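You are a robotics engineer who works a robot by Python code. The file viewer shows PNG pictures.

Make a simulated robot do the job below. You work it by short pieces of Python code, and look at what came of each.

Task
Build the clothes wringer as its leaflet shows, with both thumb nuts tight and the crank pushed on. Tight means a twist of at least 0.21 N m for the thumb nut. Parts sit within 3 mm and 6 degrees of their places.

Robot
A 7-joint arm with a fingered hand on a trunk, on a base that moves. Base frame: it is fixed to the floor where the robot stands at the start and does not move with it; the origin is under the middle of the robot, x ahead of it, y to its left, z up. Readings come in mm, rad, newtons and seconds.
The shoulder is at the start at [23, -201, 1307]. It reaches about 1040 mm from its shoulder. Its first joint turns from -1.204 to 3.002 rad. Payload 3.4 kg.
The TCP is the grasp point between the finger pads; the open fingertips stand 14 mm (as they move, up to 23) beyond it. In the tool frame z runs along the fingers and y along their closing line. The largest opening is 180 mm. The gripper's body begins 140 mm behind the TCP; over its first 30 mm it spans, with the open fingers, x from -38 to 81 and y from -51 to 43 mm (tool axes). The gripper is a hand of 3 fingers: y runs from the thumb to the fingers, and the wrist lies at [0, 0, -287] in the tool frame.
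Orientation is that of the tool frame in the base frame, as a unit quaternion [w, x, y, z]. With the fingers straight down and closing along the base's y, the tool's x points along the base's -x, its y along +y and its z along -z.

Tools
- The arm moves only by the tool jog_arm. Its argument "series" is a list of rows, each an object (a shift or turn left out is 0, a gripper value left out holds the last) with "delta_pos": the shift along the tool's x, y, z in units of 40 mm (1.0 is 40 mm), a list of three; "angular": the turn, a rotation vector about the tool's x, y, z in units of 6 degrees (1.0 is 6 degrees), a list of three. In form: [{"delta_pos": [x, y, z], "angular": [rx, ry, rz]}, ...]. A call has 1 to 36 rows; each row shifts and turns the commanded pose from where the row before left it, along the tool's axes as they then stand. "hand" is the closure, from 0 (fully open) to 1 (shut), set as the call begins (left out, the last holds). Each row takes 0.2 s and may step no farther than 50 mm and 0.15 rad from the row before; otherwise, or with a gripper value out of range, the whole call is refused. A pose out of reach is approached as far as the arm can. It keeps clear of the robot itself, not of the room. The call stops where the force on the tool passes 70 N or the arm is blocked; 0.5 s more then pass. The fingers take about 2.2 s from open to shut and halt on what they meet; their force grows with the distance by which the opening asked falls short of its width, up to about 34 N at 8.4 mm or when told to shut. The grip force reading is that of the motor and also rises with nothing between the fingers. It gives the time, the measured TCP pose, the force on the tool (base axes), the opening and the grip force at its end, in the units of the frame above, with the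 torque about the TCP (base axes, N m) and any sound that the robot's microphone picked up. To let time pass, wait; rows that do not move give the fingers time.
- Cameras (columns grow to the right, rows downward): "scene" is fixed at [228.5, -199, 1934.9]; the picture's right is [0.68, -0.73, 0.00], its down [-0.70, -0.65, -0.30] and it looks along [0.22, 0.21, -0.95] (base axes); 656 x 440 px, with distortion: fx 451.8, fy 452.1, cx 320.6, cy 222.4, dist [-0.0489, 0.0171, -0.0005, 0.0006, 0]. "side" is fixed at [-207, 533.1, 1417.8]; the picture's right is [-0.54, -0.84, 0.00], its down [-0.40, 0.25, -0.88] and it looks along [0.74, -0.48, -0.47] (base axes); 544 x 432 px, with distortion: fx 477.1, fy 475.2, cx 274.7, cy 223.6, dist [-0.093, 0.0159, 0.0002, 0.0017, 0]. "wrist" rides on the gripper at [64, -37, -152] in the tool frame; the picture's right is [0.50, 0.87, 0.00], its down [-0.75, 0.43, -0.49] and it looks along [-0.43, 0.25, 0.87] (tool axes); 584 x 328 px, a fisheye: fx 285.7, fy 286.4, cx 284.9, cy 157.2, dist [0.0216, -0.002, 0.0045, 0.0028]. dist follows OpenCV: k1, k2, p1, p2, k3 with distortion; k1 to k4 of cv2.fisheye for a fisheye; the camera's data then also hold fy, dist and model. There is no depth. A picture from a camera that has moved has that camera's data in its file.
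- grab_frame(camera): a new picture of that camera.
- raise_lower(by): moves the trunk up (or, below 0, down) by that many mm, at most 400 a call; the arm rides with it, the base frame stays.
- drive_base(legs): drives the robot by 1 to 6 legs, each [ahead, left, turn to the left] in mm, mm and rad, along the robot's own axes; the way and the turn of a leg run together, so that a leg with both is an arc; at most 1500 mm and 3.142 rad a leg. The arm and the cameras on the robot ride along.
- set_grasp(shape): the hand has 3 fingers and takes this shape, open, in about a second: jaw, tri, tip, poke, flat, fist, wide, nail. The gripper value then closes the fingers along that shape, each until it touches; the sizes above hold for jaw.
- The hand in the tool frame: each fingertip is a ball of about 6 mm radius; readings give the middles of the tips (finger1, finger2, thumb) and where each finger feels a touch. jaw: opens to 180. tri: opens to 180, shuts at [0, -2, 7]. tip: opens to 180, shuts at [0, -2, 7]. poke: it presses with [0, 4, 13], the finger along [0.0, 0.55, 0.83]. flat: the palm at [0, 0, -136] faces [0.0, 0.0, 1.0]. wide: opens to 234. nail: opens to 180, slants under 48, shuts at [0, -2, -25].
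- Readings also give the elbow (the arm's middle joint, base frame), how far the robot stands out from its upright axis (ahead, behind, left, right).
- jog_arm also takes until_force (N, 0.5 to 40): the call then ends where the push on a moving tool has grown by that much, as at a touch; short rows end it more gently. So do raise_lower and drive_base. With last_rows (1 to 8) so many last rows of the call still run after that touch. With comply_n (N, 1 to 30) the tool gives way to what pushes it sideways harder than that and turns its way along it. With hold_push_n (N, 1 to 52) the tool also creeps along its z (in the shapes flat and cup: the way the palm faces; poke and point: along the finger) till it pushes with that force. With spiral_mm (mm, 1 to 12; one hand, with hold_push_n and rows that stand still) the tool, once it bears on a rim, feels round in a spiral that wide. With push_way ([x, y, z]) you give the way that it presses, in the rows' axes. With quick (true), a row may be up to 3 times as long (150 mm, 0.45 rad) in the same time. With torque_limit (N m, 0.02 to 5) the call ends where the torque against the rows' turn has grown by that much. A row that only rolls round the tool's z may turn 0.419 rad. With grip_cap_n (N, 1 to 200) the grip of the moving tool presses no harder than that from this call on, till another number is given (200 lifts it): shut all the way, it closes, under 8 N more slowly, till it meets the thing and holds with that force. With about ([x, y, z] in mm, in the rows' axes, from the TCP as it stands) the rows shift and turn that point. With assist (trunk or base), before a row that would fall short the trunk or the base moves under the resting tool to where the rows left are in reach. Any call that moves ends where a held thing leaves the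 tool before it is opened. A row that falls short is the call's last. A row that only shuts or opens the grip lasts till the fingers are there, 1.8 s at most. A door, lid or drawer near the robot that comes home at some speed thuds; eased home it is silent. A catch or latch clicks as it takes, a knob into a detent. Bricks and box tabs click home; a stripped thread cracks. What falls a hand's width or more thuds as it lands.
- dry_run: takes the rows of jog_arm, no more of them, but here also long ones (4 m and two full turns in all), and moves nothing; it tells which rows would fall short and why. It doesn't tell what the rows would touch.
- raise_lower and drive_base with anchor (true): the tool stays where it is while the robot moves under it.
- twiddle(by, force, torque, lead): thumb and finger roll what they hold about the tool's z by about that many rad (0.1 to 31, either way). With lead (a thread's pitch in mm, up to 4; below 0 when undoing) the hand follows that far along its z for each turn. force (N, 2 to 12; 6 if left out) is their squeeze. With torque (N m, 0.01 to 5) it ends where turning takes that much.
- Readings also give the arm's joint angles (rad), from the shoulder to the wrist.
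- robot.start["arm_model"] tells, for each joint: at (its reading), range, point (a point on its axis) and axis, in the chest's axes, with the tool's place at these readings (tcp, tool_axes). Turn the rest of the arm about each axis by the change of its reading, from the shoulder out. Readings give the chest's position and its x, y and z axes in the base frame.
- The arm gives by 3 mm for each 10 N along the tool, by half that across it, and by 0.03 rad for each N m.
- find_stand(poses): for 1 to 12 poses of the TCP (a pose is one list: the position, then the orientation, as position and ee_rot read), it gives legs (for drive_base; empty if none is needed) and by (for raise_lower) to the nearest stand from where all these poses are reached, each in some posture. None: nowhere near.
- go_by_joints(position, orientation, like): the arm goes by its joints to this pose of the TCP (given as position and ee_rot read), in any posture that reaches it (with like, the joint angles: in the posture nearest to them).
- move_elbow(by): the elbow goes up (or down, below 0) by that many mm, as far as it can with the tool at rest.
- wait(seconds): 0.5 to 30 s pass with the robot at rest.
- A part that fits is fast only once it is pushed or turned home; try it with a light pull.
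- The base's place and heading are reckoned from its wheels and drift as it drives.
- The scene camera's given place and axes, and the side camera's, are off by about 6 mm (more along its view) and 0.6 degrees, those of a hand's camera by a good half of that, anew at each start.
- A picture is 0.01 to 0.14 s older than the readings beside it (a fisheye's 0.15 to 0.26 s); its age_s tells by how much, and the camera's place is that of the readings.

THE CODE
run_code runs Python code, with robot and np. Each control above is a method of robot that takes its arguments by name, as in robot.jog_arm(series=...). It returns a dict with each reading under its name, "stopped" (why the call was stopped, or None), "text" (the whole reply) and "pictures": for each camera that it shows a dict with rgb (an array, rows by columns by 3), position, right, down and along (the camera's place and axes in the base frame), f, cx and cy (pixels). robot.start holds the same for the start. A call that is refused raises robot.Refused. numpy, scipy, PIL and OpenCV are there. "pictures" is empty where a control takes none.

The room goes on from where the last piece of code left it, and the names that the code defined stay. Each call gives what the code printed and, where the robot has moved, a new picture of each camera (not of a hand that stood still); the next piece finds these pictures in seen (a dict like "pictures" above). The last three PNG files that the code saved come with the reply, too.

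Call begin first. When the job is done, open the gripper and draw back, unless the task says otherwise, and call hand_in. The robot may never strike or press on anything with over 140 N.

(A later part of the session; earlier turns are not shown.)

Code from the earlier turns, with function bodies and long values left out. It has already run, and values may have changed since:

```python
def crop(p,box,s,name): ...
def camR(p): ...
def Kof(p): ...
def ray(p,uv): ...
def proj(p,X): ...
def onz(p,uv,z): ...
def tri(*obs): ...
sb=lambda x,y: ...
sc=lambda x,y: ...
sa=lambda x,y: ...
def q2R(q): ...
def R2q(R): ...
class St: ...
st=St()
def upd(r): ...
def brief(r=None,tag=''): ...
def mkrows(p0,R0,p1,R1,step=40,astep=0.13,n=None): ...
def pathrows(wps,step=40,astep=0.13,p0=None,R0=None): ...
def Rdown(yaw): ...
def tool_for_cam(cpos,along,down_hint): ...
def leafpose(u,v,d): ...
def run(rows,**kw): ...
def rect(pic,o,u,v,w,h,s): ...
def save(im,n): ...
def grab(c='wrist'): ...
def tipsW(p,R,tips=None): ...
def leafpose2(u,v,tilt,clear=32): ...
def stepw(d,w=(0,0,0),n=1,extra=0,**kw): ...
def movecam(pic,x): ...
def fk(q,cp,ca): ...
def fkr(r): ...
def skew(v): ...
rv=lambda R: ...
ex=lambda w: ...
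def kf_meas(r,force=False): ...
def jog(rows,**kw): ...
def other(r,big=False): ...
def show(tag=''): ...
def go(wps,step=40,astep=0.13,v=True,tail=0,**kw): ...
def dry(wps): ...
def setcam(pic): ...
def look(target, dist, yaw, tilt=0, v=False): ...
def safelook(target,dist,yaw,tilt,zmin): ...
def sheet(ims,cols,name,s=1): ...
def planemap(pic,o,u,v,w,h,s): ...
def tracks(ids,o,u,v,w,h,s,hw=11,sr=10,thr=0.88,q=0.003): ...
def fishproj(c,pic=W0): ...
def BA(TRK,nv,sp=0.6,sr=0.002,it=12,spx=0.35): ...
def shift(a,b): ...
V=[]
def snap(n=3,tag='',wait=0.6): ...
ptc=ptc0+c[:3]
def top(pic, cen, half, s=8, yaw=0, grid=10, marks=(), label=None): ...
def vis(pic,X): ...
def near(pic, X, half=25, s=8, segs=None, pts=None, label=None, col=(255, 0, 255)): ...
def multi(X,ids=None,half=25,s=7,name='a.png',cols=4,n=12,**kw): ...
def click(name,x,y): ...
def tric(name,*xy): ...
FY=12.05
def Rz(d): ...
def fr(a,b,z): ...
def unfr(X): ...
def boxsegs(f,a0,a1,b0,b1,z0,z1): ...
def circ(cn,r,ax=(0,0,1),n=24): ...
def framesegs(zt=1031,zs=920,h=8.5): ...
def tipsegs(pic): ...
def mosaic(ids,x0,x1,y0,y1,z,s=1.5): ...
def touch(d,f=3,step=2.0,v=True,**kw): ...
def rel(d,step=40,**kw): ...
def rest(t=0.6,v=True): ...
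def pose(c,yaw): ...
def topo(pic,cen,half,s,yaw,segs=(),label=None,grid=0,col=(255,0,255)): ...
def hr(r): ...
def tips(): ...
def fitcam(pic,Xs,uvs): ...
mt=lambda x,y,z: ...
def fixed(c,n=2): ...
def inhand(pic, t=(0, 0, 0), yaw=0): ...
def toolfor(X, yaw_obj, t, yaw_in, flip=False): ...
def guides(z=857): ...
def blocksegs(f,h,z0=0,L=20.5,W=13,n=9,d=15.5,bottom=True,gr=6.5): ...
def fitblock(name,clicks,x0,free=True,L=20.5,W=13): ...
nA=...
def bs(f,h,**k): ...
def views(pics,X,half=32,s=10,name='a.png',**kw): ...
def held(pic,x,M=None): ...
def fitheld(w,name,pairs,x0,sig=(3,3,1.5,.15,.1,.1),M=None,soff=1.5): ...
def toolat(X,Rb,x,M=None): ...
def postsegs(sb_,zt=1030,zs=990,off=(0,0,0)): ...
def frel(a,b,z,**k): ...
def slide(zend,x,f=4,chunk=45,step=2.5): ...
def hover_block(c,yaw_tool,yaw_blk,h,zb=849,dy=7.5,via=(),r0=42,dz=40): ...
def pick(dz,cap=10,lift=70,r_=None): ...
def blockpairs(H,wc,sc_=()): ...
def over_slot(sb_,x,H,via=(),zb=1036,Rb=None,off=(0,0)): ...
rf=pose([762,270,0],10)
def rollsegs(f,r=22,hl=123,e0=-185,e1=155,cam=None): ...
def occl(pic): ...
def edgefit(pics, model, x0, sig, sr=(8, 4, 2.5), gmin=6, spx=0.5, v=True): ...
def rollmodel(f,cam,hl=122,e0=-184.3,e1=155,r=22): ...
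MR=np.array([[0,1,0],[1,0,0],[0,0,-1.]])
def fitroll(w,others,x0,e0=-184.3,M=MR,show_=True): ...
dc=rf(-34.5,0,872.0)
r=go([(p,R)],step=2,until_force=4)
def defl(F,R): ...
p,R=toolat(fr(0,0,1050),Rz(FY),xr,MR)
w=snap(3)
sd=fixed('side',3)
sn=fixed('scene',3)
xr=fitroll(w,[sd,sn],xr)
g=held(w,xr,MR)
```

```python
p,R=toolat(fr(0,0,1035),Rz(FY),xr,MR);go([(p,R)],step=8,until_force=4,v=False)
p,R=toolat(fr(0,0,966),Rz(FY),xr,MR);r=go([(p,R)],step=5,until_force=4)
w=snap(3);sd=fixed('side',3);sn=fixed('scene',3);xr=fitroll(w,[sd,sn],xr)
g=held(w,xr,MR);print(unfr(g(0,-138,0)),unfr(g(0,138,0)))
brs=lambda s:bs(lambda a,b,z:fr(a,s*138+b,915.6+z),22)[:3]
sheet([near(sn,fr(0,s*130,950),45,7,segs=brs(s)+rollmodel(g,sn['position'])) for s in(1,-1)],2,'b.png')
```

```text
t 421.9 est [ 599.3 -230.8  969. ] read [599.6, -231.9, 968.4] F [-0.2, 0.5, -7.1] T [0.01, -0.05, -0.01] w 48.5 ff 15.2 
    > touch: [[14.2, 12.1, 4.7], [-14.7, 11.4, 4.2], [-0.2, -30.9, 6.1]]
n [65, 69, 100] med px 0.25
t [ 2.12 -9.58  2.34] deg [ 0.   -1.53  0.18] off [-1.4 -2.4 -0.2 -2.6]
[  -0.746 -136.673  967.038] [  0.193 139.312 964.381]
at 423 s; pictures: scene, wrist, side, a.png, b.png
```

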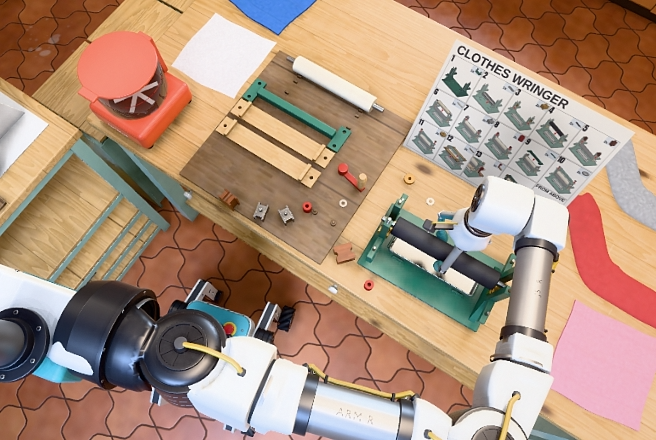

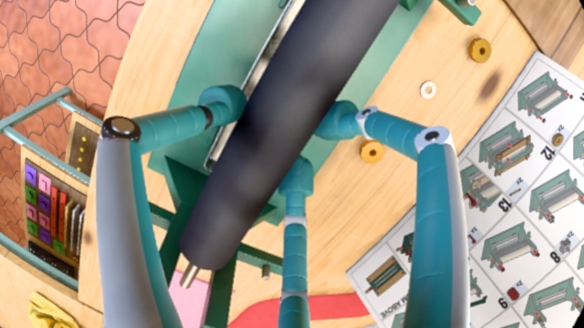

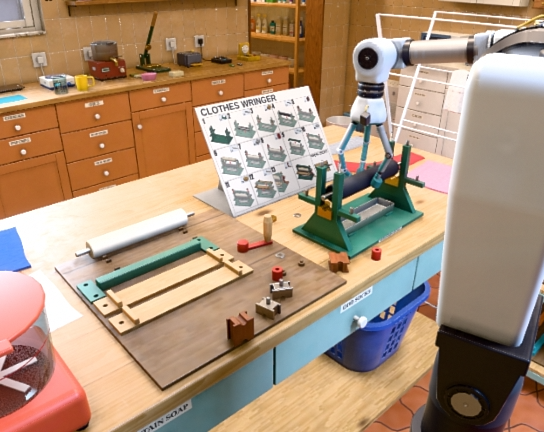

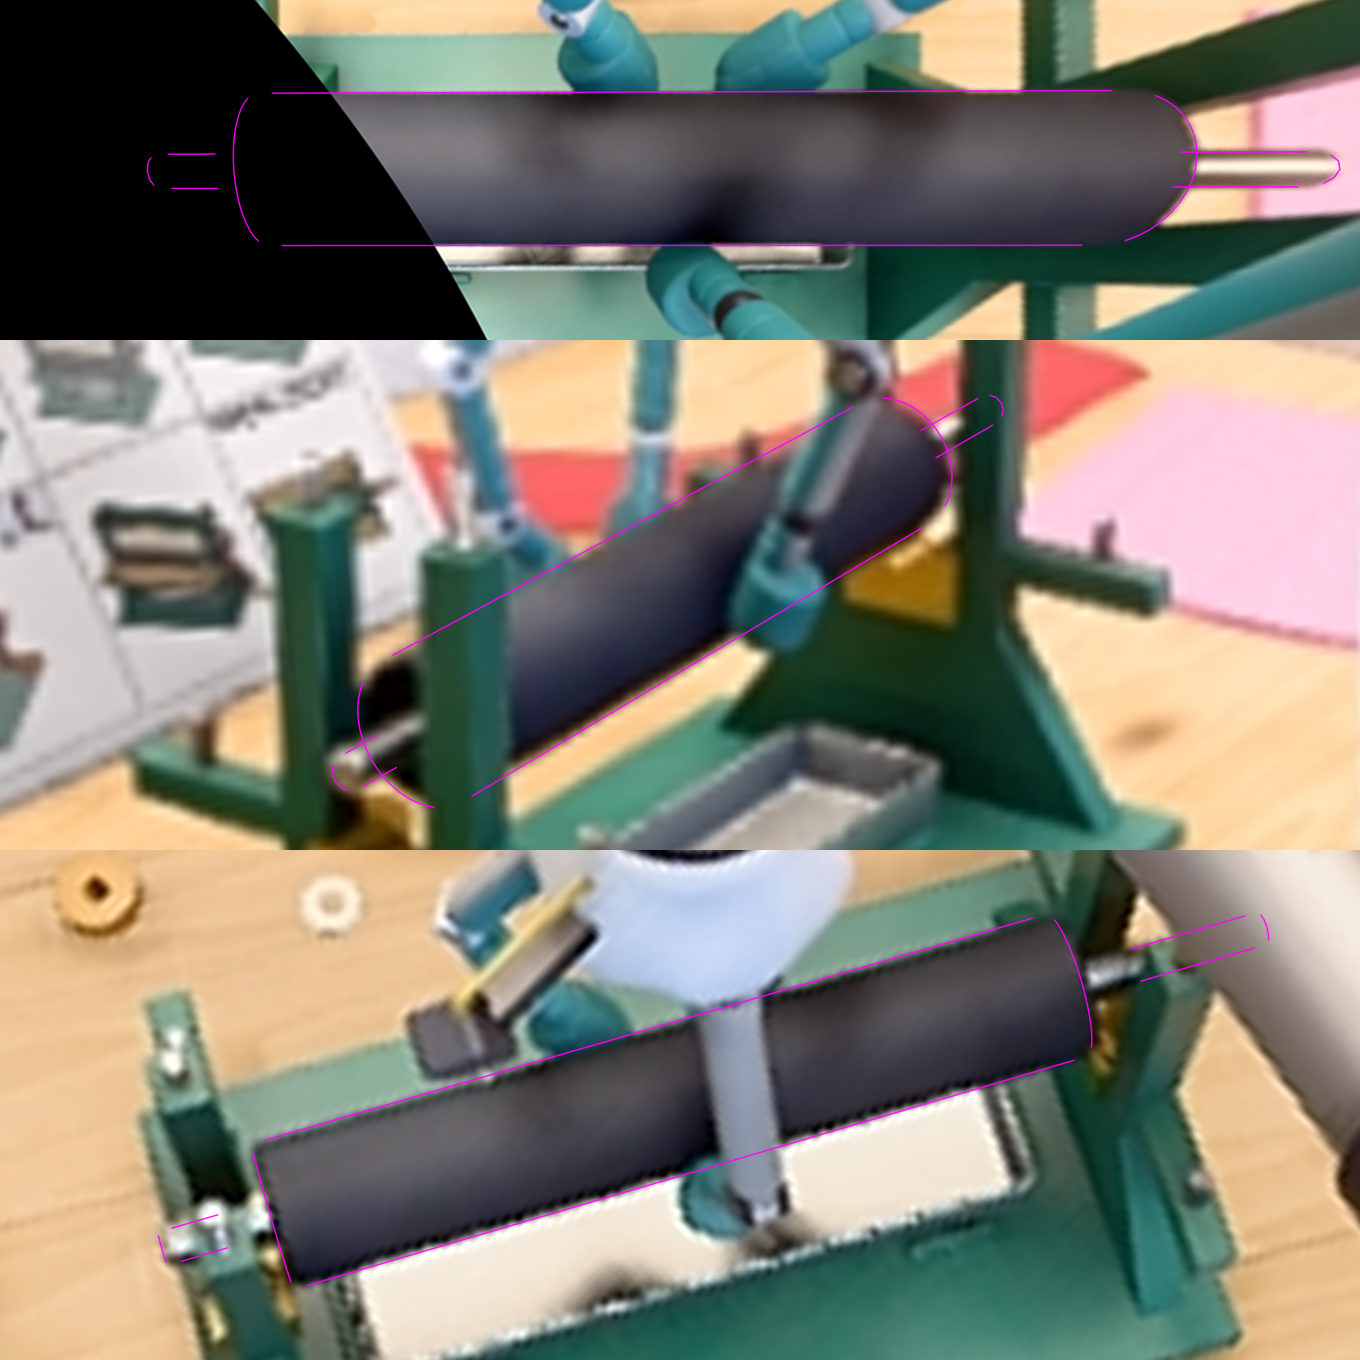

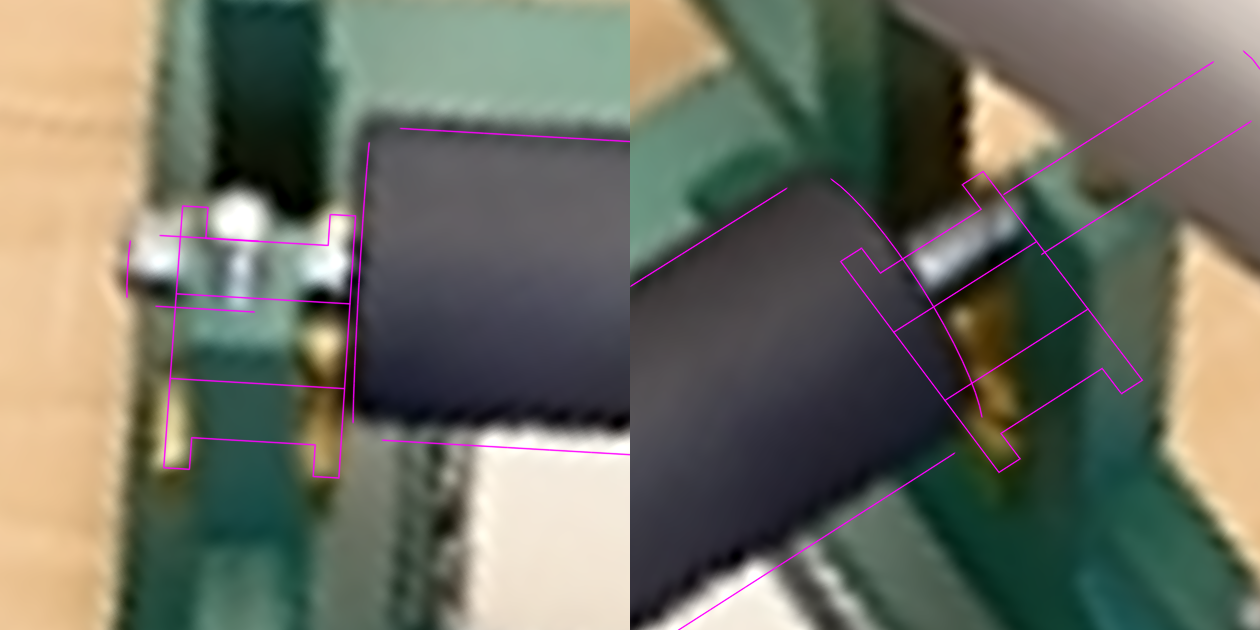

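```python
p,R=toolat(fr(0,0,964),Rz(FY),xr,MR);go([(p,R)],step=8,v=False)
r=touch([0,0,-34],5,1.0);rest();print(unfr(st.pe+st.Re@xr[:3]));tips()
w=snap(3);sd=fixed('side',3);sn=fixed('scene',3);xr=fitroll(w,[sd,sn],xr)
g=held(w,xr,MR);print(unfr(g(0,-138,0)),unfr(g(0,138,0)))
```

```text
!! position jump [1.  1.2 8.4]
touch t 430.0 est [ 601.1 -230.9  940.7] read [601.2, -230.7, 939.8] F [0.4, 1.3, -5.8] T [-0.04, -0.06, -0.01] w 48.5 ff 15.6 STOP:stopped in row 31: the force on the tool changed by as much as was asked; the commanded pose now lies on the row's line, as far along as the tool got
    > touch: [[14.1, 11.9, 4.8], [-14.0, 11.5, 4.4], [-0.1, -31.3, 6.0]]
rest t 430.6 est [ 601.1 -230.9  940.7] read [601.2, -231.0, 939.8] F [0.3, 1.3, -5.8] T [0.01, -0.06, 0.01] w 48.5 ff 14.8 
    > touch: [[13.9, 12.4, 3.3], [-14.6, 11.1, 3.3], [0.0, -31.2, 6.1]]
[  1.531   0.909 938.382]
   tips [[13.8, 15.0, 5.5], [-14.3, 16.3, 4.1], [-0.2, -34.4, 7.2]] touch [[13.9, 12.4, 3.3], [-14.6, 11.1, 3.3], [0.0, -31.2, 6.1]] w 48.5 ff 14.8
n [61, 56, 101] med px 0.3
t [ 2.79 -9.68  1.34] deg [ 0.   -1.75 -0.2 ] off [ 0.3 -0.2 -0.7 -0.4]
[   2.267 -136.34   939.118] [  0.6   139.654 938.115]
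at 431 s; pictures: scene, wrist, side, a.png
```

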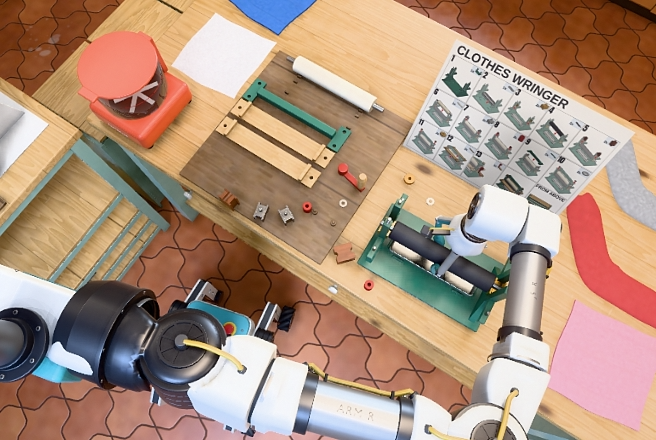

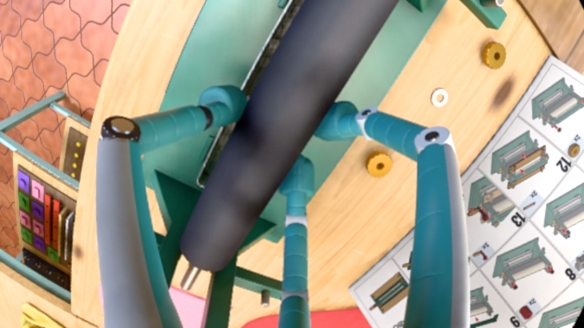

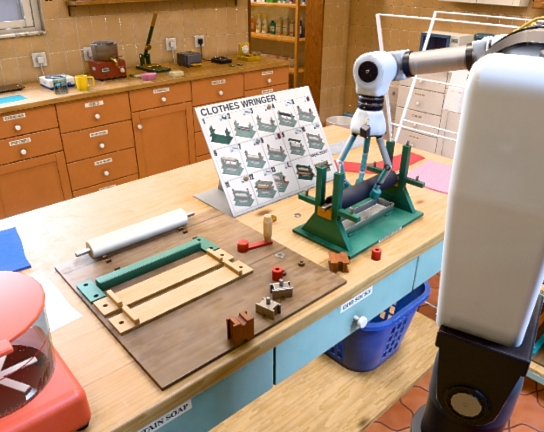

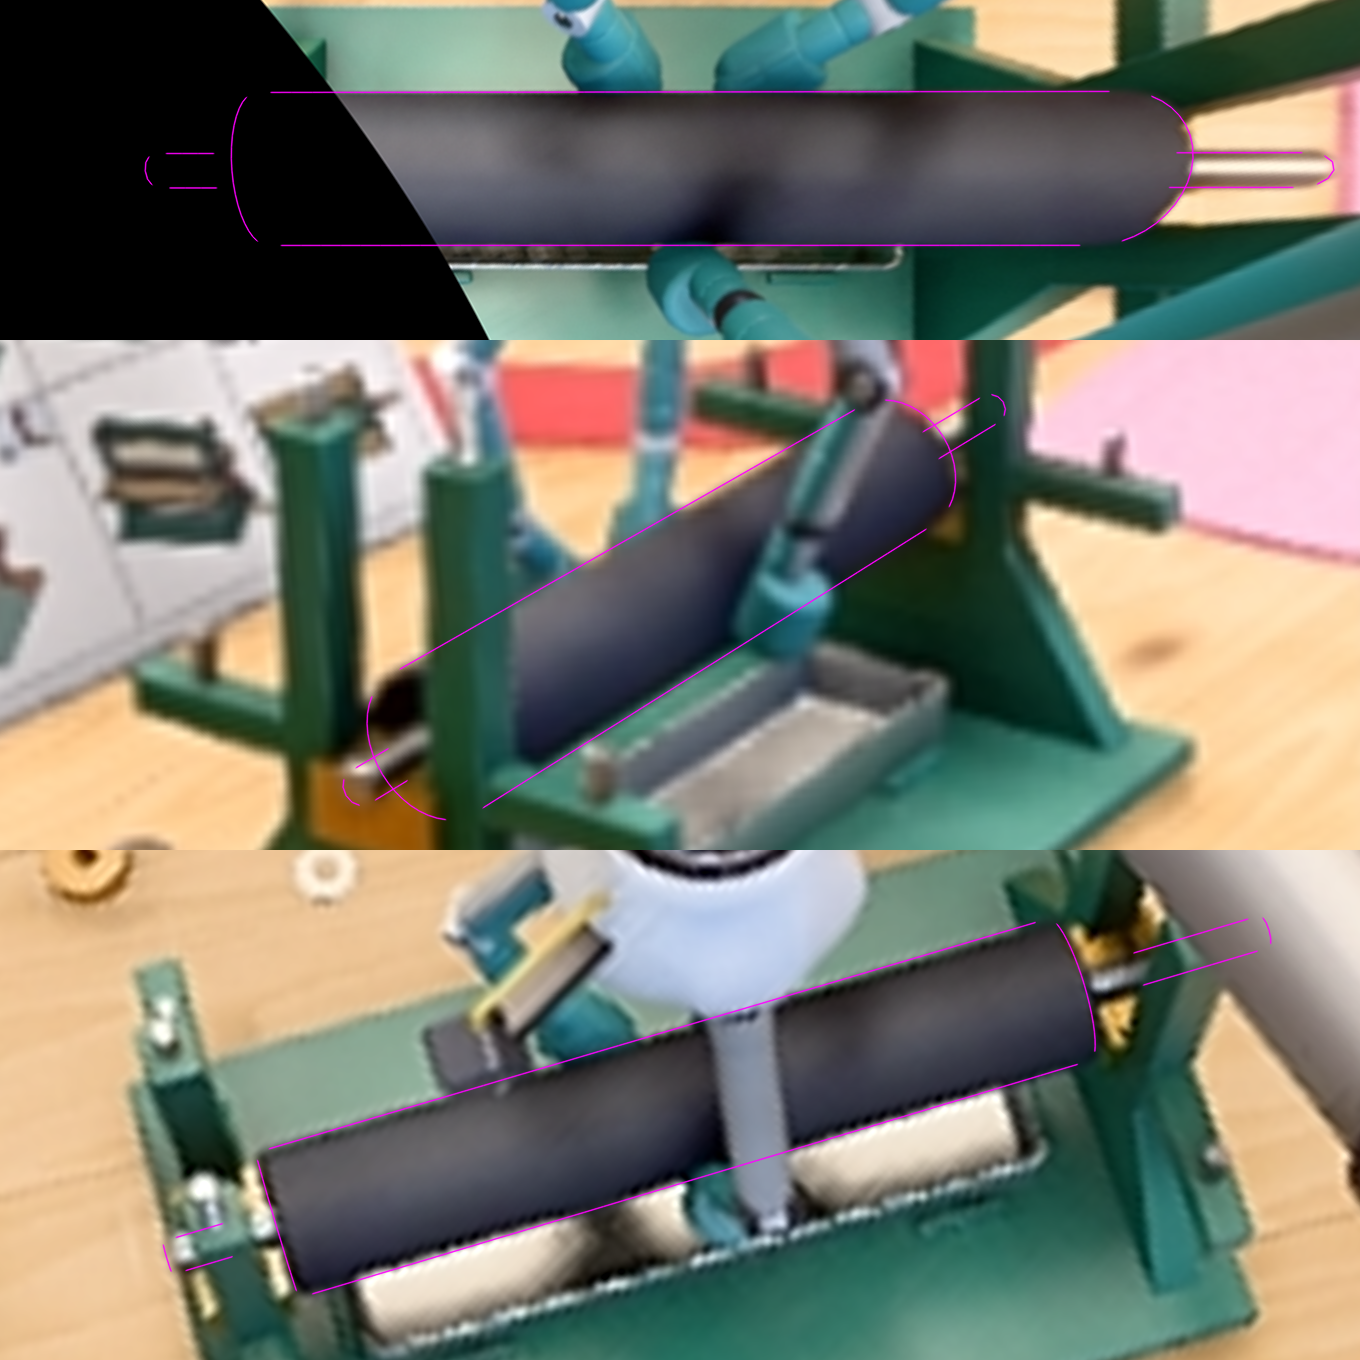

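```python
frel(-0.6,-0.6,-1.5);rest()
jog([{}],hand=hr(50));tips()
rel([0,0,60],step=12,until_force=5,v=False)
go([(fr(0,0,1080),Rdown(282))])
def lookdown(a,b,yaw,z=1085):
    R=Rdown(yaw);c=fr(a,b,0);o=R@ptc;return np.array([c[0]-o[0],c[1]-o[1],z]),R
go([lookdown(25,118,222)]);E1=snap(3)
go([lookdown(25,-122,222)]);E2=snap(3)
f=lambda a,b,z:fr(a,b,z+937.6)
sheet([topo(v,fr(0,s*135,937.6),(55,40),6,FY,brs(s)[:1]+rollsegs(f,hl=122,cam=v['position'])) for v,s in((E1,1),(E2,-1))],2,'a.png')
```

```text
t 431.7 est [ 600.7 -231.6  939.2] read [601.2, -231.0, 939.6] F [0.8, -0.5, -2.8] T [-0.01, -0.06, 0.01] w 48.6 ff 15.2 
    > touch: [[13.8, 12.3, 4.6], [-13.9, 12.7, 3.8], [0.2, -31.3, 6.1]]
rest t 432.3 est [ 600.7 -231.6  939.2] read [601.1, -231.0, 939.5] F [1.3, 0.7, -1.8] T [0.0, -0.06, 0.02] w 48.6 ff 15.4 
    > touch: [[14.8, 12.3, 3.8], [-14.0, 11.6, 4.1], [0.3, -31.5, 6.0]]
   tips [[44.4, 25.1, 7.6], [-44.3, 24.6, 6.7], [0.2, -50.6, 7.1]] touch None w 89.9 ff 0.1
 t 438.2 est [ 589.9 -231.1 1079.7] read [589.7, -229.6, 1079.3] F [0.4, -0.9, 0.1] T [-0.01, -0.01, -0.04] w 89.4 ff 0.1 
 t 440.5 est [ 567.6 -183.2 1085.1] read [566.8, -183.6, 1085.3] F [-0.1, 0.0, -1.0] T [0.03, 0.02, 0.02] w 89.4 ff 0.0 
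 t 442.9 est [ 617.7 -417.9 1084.5] read [617.2, -418.3, 1084.0] F [-0.1, -0.3, 0.8] T [0.03, 0.03, 0.0] w 89.4 ff 0.1
at 444 s; pictures: scene, wrist, side, a.png
```

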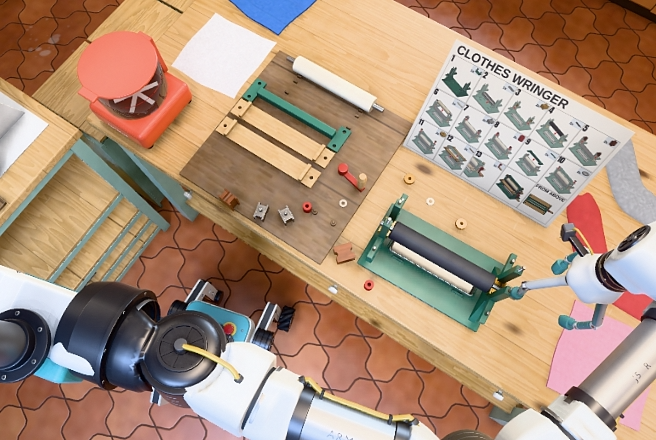

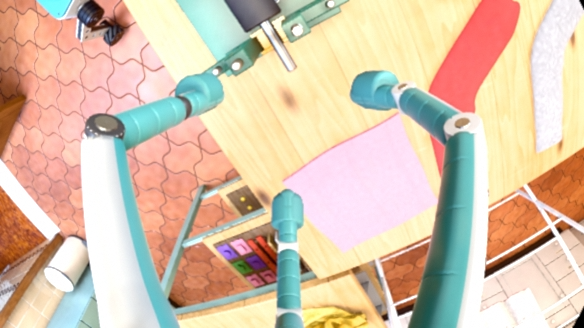

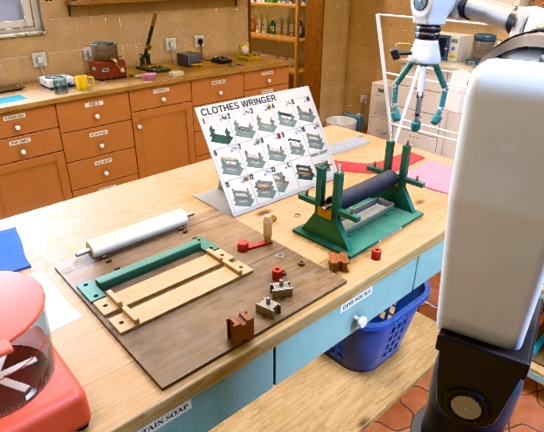

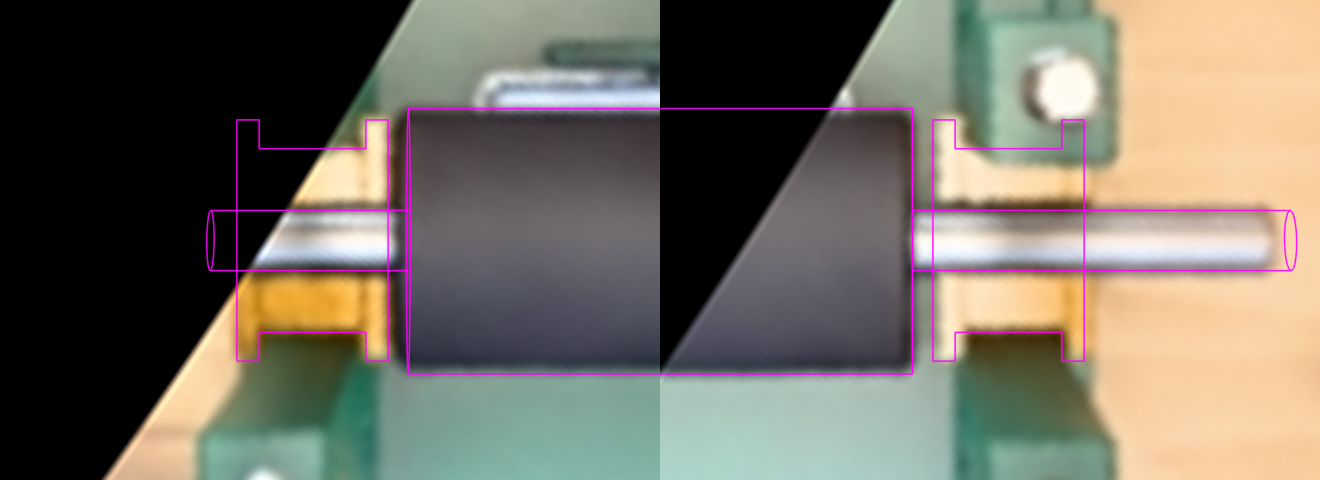

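```python
go([([560,-300,1110],Rdown(200)),([470,-20,1100],Rdown(200))],hand=hr(45),v=False)
ids=[]
for p,yaw in (([455,10,930],220),([440,-10,925],280)):
    go([(p,Rdown(yaw))]);snap(3);ids.append(len(V)-1)
go([([420,20,960],Rdown(180)),([400,-20,935],Rdown(60))]);snap(3);ids.append(len(V)-1)
go([([390,-50,935],Rdown(20))]);snap(3);ids.append(len(V)-1)
print(multi([461,-58,860],ids=ids+[1,7,19,21],half=36,s=5,name='a.png',cols=4))
```

```text
t 448.2 est [455.6   9.9 930.3] read [456.4, 9.8, 930.7] F [0.6, 0.4, -0.3] T [-0.01, 0.01, 0.01] w 76.7 ff 0.0 
 t 451.7 est [439.7 -10.4 925.1] read [439.5, -11.0, 925.1] F [-0.9, -0.8, 0.2] T [-0.04, -0.01, 0.02] w 76.7 ff 0.0 
 t 459.1 est [400.2 -21.1 934.3] read [400.3, -21.4, 934.1] F [-0.1, -0.4, -0.8] T [0.02, 0.0, -0.03] w 76.7 ff 0.0 
 t 461.4 est [390.  -50.  934.2] read [390.1, -50.1, 933.4] F [-0.7, 0.0, 0.1] T [0.01, -0.01, -0.02] w 76.7 ff 0.1 
[60, 59, 61, 58, 1, 7, 19, 21]
at 462 s; pictures: scene, wrist, side, a.png
```

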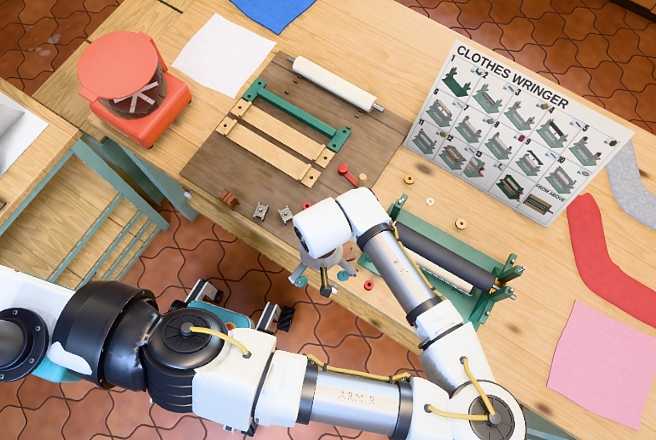

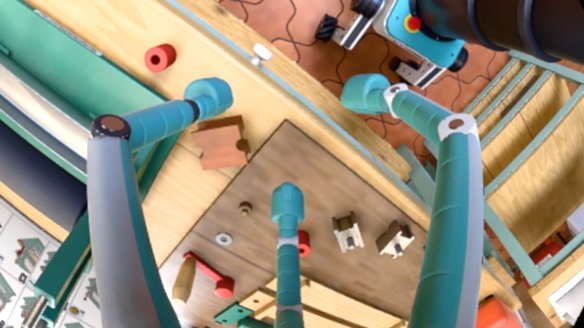

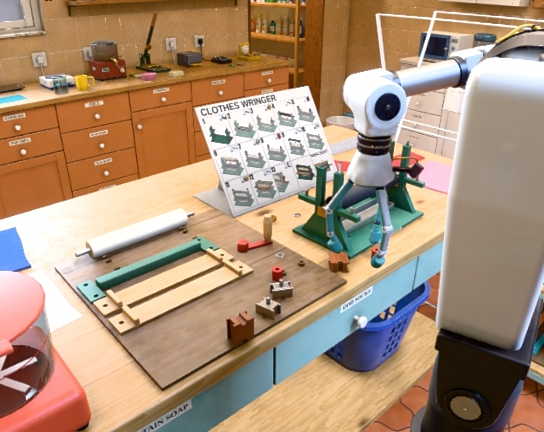

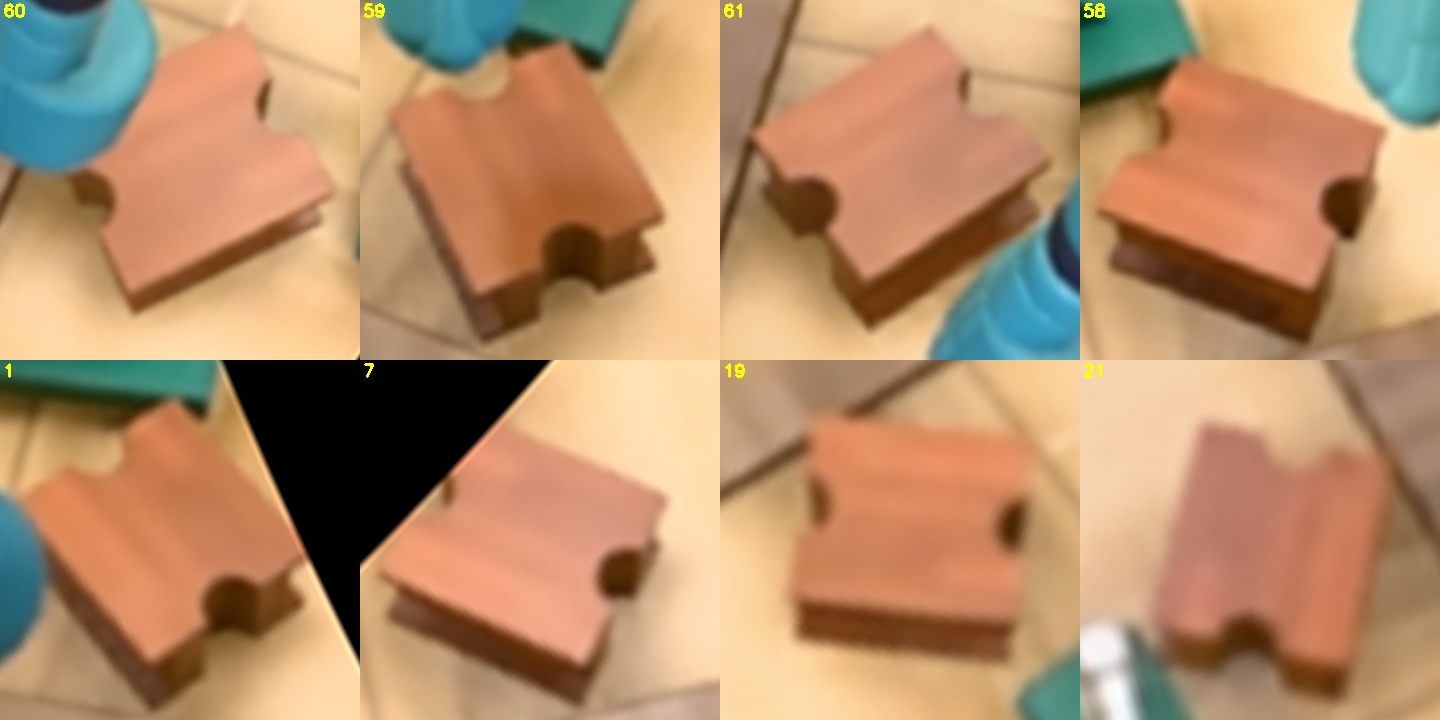

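```python
nB=fitblock('a.png',[(238,24),(334,192),(133,295),(566,42),(664,215),(479,296),(389,104),(931,25),(1051,159),(865,284),(751,133),(1184,56),(1385,130),(1315,292),(1097,211)],[461,-58,871,60])
f=pose([nB[0],nB[1],0],nB[3])
ims=[top(V[i],f(0,0,nB[2]),30,6,nB[3],10,label=i) for i in (59,61,58,19)]
fa=pose([nA[0],nA[1],849],nA[3]);ims2=[]
for i in (3,9,28,6,0,5):
    s=1 if (V[i]['position']-fa(0,0,0))@(fa(0,1,0)-fa(0,0,0))>0 else -1
    u=fa(1,0,0)-fa(0,0,0);ims2.append(rect(V[i],fa(-30,s*12.6,52),u,[0,0,-1],60,60,6))
sheet(ims+ims2[:4],4,'a.png')
```

```text
[464.17 -56.85 866.83  59.07  19.7   22.29] rms 0.53
at 462 s; pictures: a.png
```

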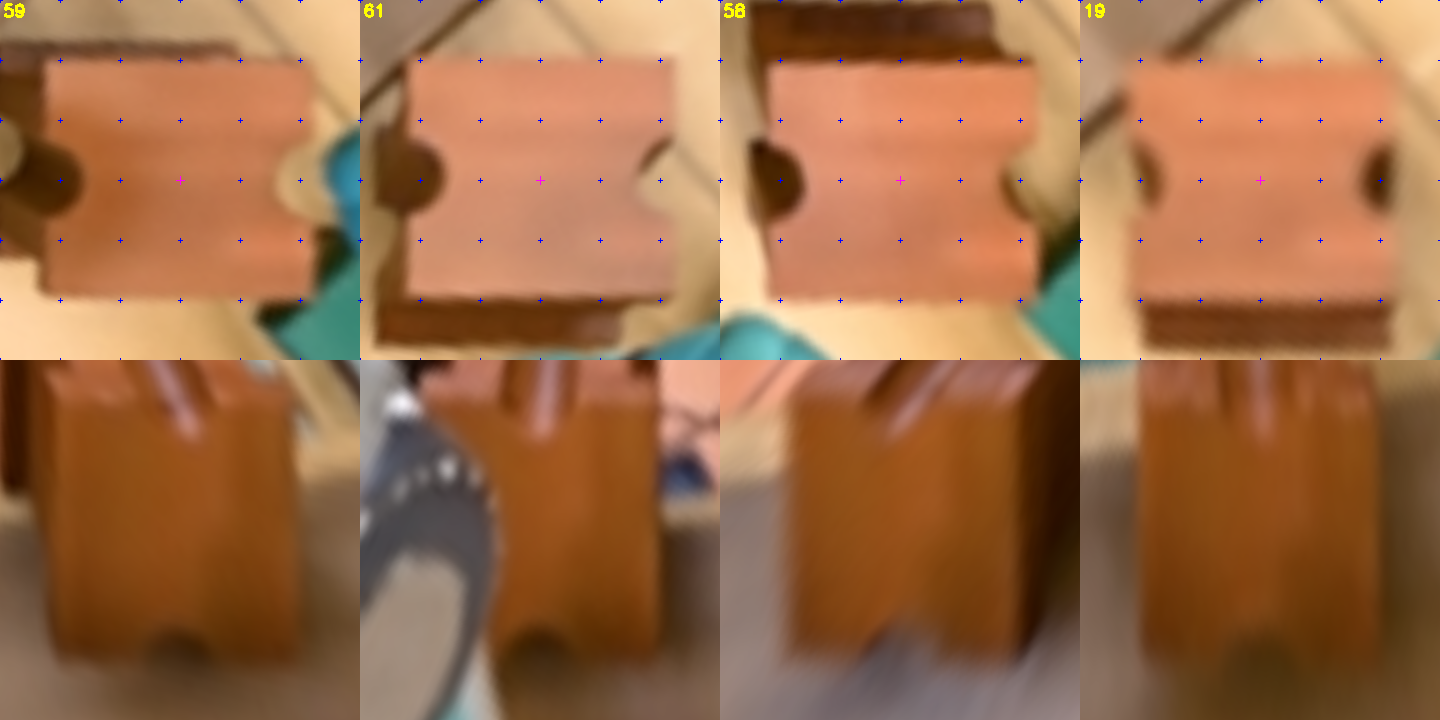

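```python
go([([400,30,990],Rdown(60))],v=False)
R=Rdown(94.3);c=np.array([nA[0],nA[1],0]);p=c+7.5*R[:,1]+[0,0,893.6-4+35]
wps=[(p+[0,0,50],R)];print(dry(wps+[(p-[0,0,35],R)]))
go(wps,hand=hr(42));go([(p,R)],step=15);w=snap(2)
views([w],c+[0,0,880],half=40,s=8,segs=bs(pose(c+[0,0,849],94.3),44.6))
```

```text
every row is in reach
fingertips at the last pose, as now bent (base frame): [[339.0, 199.0, 882.0], [334.0, 277.0, 883.0], [403.0, 243.0, 883.0]]
 t 465.5 est [358.3 239.  975.2] read [358.4, 238.1, 976.1] F [0.6, 0.0, -1.1] T [-0.01, -0.03, 0.01] w 71.1 ff 0.1 
 t 466.9 est [358.4 239.6 924.6] read [358.6, 239.7, 924.6] F [0.5, -0.7, -0.8] T [0.0, 0.0, -0.03] w 71.1 ff 0.0
at 468 s; pictures: scene, wrist, side, a.png
```

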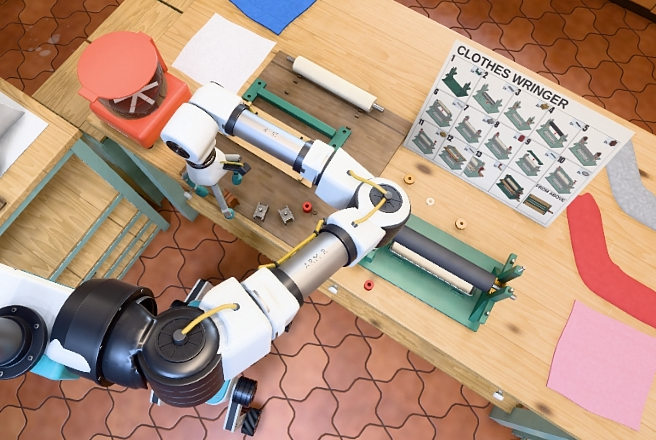

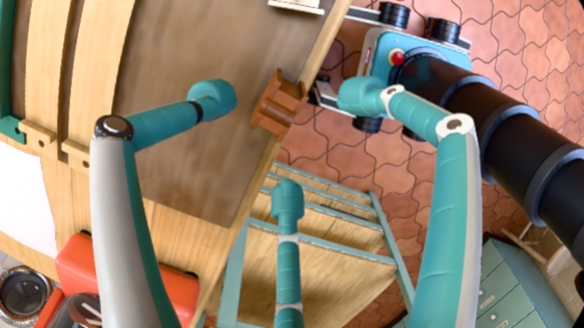

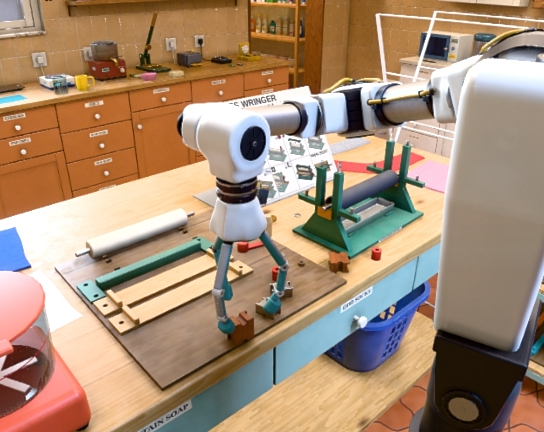

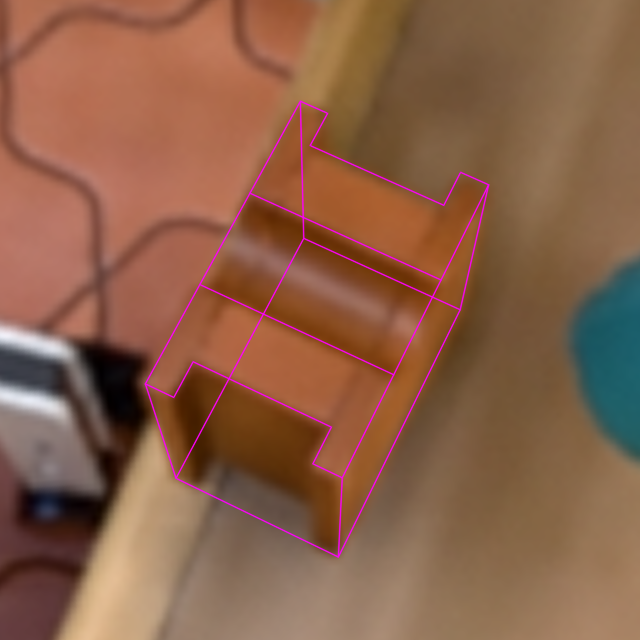

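```python
if pick(35.5,cap=7):
    go([([420,260,980],Rdown(190))]);tips()
    w=snap(3);sd=fixed('side',4);xin=np.array([-1,-6,39.5,-0.05,0,0]);g=held(w,xin);views([w,sd],g(0,0,28),half=36,s=9,segs=bs(g,44.6))
```

```text
t 472.1 est [358.4 239.8 888.8] read [358.4, 240.1, 887.9] F [0.3, 1.0, 0.4] T [0.0, 0.01, 0.0] w 29.2 ff 2.9 
    > touch: [[15.3, 6.3, 5.9], -, [2.4, -16.7, 7.2]]
   tips [[18.0, 9.7, 6.7], [-13.3, 7.0, 5.5], [0.1, -20.5, 6.6]] touch [[15.3, 6.3, 5.9], None, [2.4, -16.7, 7.2]] w 29.2 ff 2.9
 t 474.3 est [358.5 239.7 959.4] read [358.3, 239.8, 961.3] F [0.5, 0.0, -0.2] T [0.02, 0.0, -0.04] w 27.6 ff 3.3 
    > touch: [[14.7, 7.5, 6.7], -, [2.0, -14.3, 7.3]]
   tips [[16.8, 11.0, 7.3], [-12.3, 7.5, 6.2], [-0.3, -19.4, 7.4]] touch [[14.7, 7.5, 6.7], None, [2.0, -14.3, 7.3]] w 27.6 ff 3.3
 t 477.4 est [420.1 260.  979.4] read [420.1, 260.0, 978.8] F [-0.1, 0.0, -0.5] T [0.02, -0.01, 0.0] w 27.8 ff 2.9 
    > touch: [[14.7, 6.4, 6.4], -, [1.8, -16.3, 7.5]]
   tips [[17.1, 10.7, 6.4], [-12.3, 7.5, 6.2], [-0.3, -19.4, 7.4]] touch [[14.7, 6.4, 6.4], None, [1.8, -16.3, 7.5]] w 27.8 ff 2.9
at 478 s; pictures: scene, wrist, side, a.png
```

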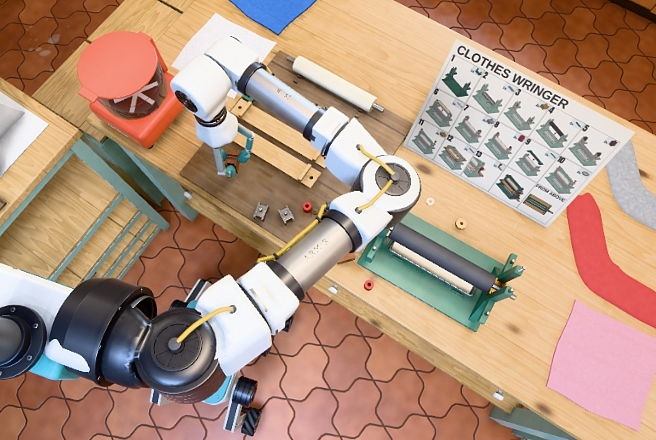

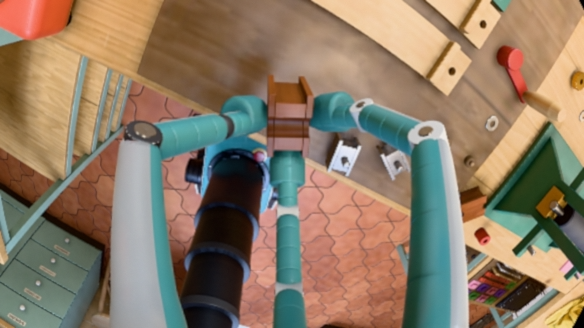

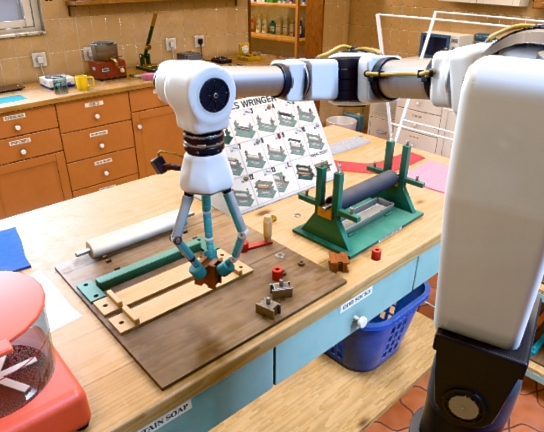

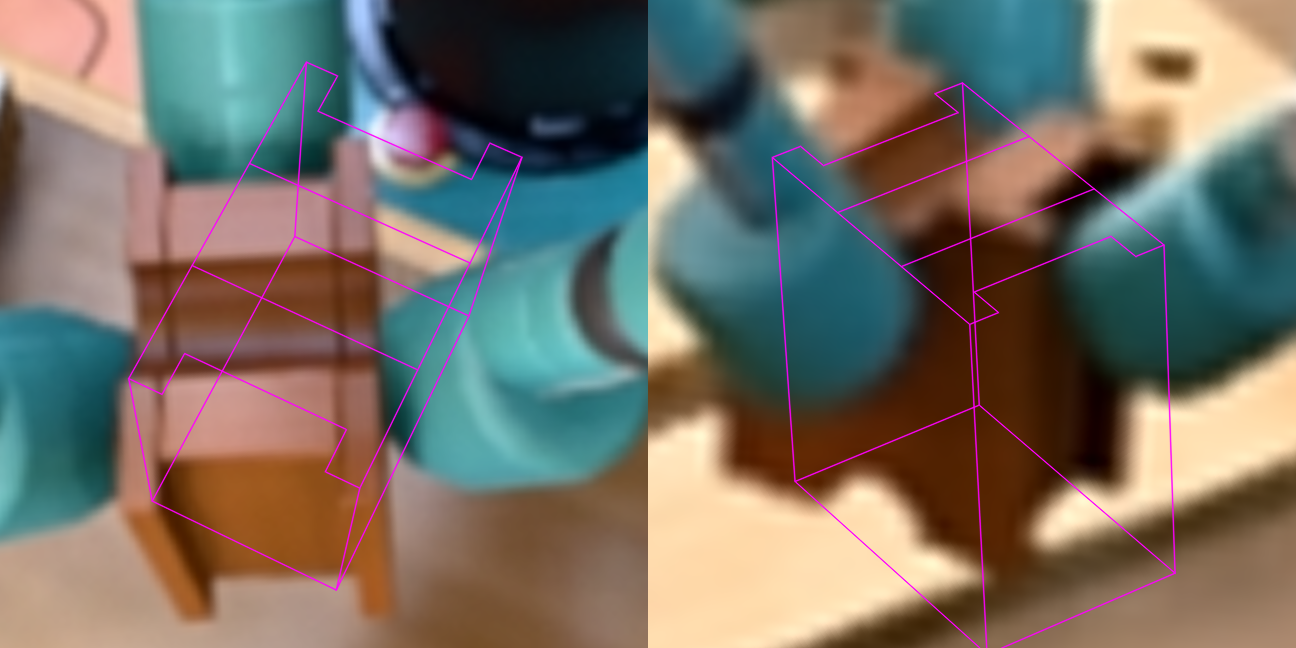

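```python
xin=fitheld(w,'a.png',blockpairs(44.6,[(132,148),(366,137),(118,508),None,(160,460),(345,456),(167,184),(334,176),(396,617),(364,617),(212,620),(212,576)]),[3,-4,39,0,0.1,-0.5],sig=(8,8,2,.4,.4,.4))
g=held(w,xin);views([w,sd],g(0,0,28),half=36,s=9,segs=bs(g,44.6))
```

```text
t [ 6.99 -5.95 39.87] deg [  3.6   0.3 -26.6] off [0. 0.] +- [0.3  0.28 0.73] [0.4 0.4 0.4] res px [0.3 0.6 0.4 0.2 0.7 0.2 0.3 0.7 0.5 0.4 1.1]
at 478 s; pictures: a.png
```

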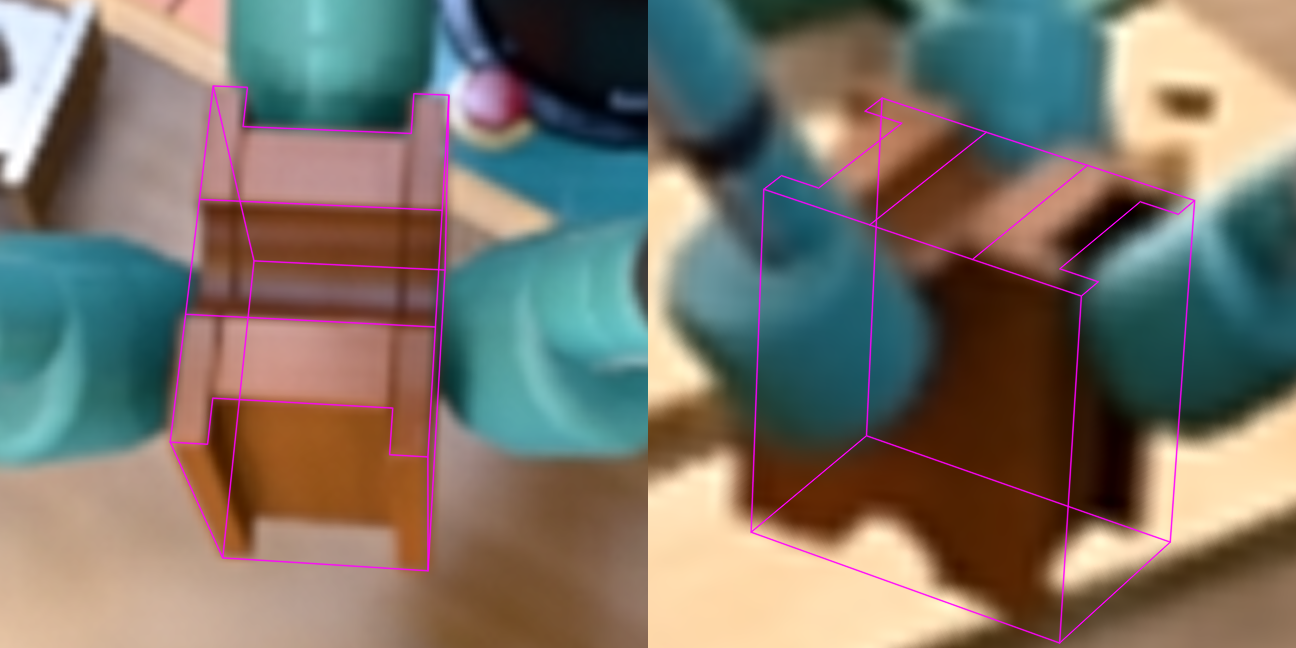

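```python
p,R=toolat([440,280,849],Rz(12),xin)
go([(p+[0,0,40],R)],step=20,v=False);go([(p+[0,0,5],R)],step=10,v=False)
touch([0,0,-6],2.5,0.7);tips()
jog([{}],hand=hr(42));rel([0,0,35],step=10,v=False)
R=Rdown(192);c=np.array([440,280,0.]);p=c+6.5*R[:,1]+[0,0,893.6-4+35]
go([(p,R)]);w=snap(3)
views([w],c+[0,0,880],half=36,s=10,segs=bs(pose(c+[0,0,849],12),44.6))
```

```text
touch t 483.0 est [431.9 278.9 888.4] read [432.1, 278.5, 888.5] F [-0.8, 0.4, 1.5] T [0.03, -0.01, -0.01] w 27.8 ff 3.1 
    > touch: [[14.8, 5.4, 7.3], -, [2.2, -16.0, 7.0]]
   tips [[17.1, 10.7, 6.4], [-12.3, 7.5, 6.2], [-0.3, -19.4, 7.4]] touch [[14.8, 5.4, 7.3], None, [2.2, -16.0, 7.0]] w 27.8 ff 3.1
 t 487.0 est [441.5 273.7 924.5] read [442.0, 274.0, 924.2] F [0.5, 0.5, 0.6] T [0.03, 0.01, 0.0] w 71.9 ff 0.0
at 488 s; pictures: scene, wrist, side, a.png
```

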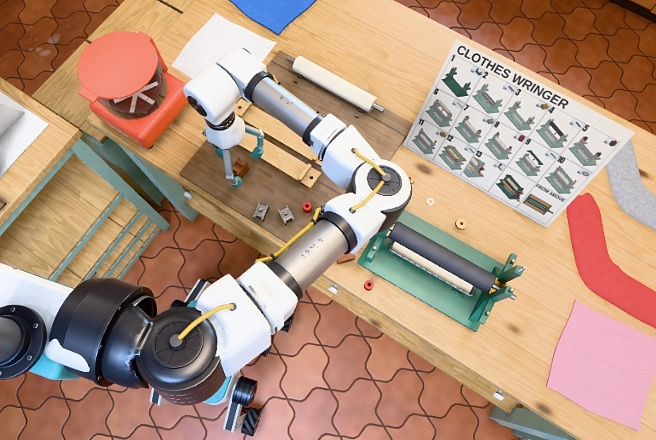

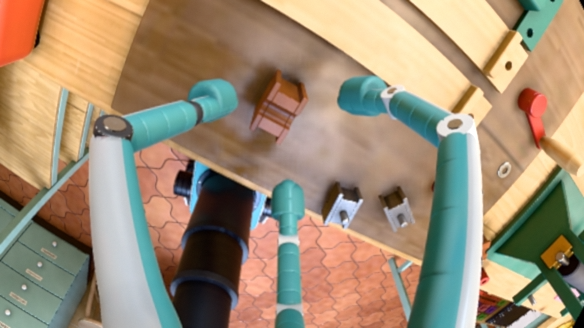

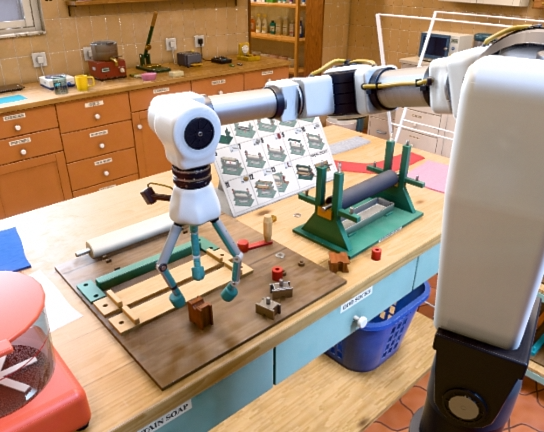

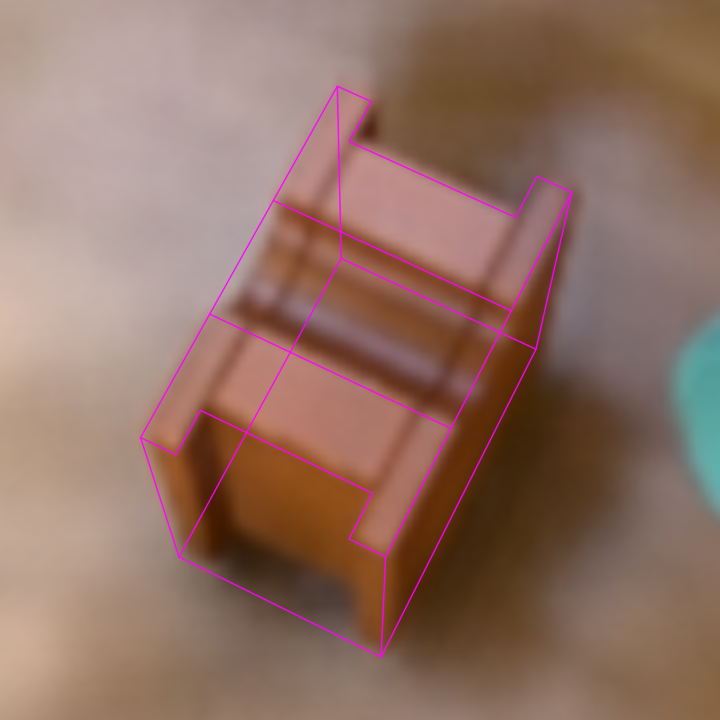

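```python
c=c+Rz(12)@[-0.1,0.3,0];p=c+6.3*R[:,1]+[0,0,889.3]
go([(p,R)],step=6,until_force=4)
jog([{}],hand=hr(27),grip_cap_n=10);tips();w=snap(3)
xg=np.array([0,-6.3,st.pe[2]-849,0,0,0]);g=held(w,xg)
views([w],g(0,0,35),half=36,s=10,segs=bs(g,44.6)+tipsegs(w))
```

```text
t 489.6 est [440.9 274.  889.1] read [439.8, 273.5, 888.2] F [-0.1, 0.5, 0.7] T [-0.02, -0.04, 0.01] w 71.9 ff 0.1 
   tips [[22.7, 13.9, 7.2], [-23.5, 13.8, 7.1], [0.3, -28.0, 7.7]] touch None w 41.5 ff 0.2
at 492 s; pictures: scene, wrist, side, a.png
```

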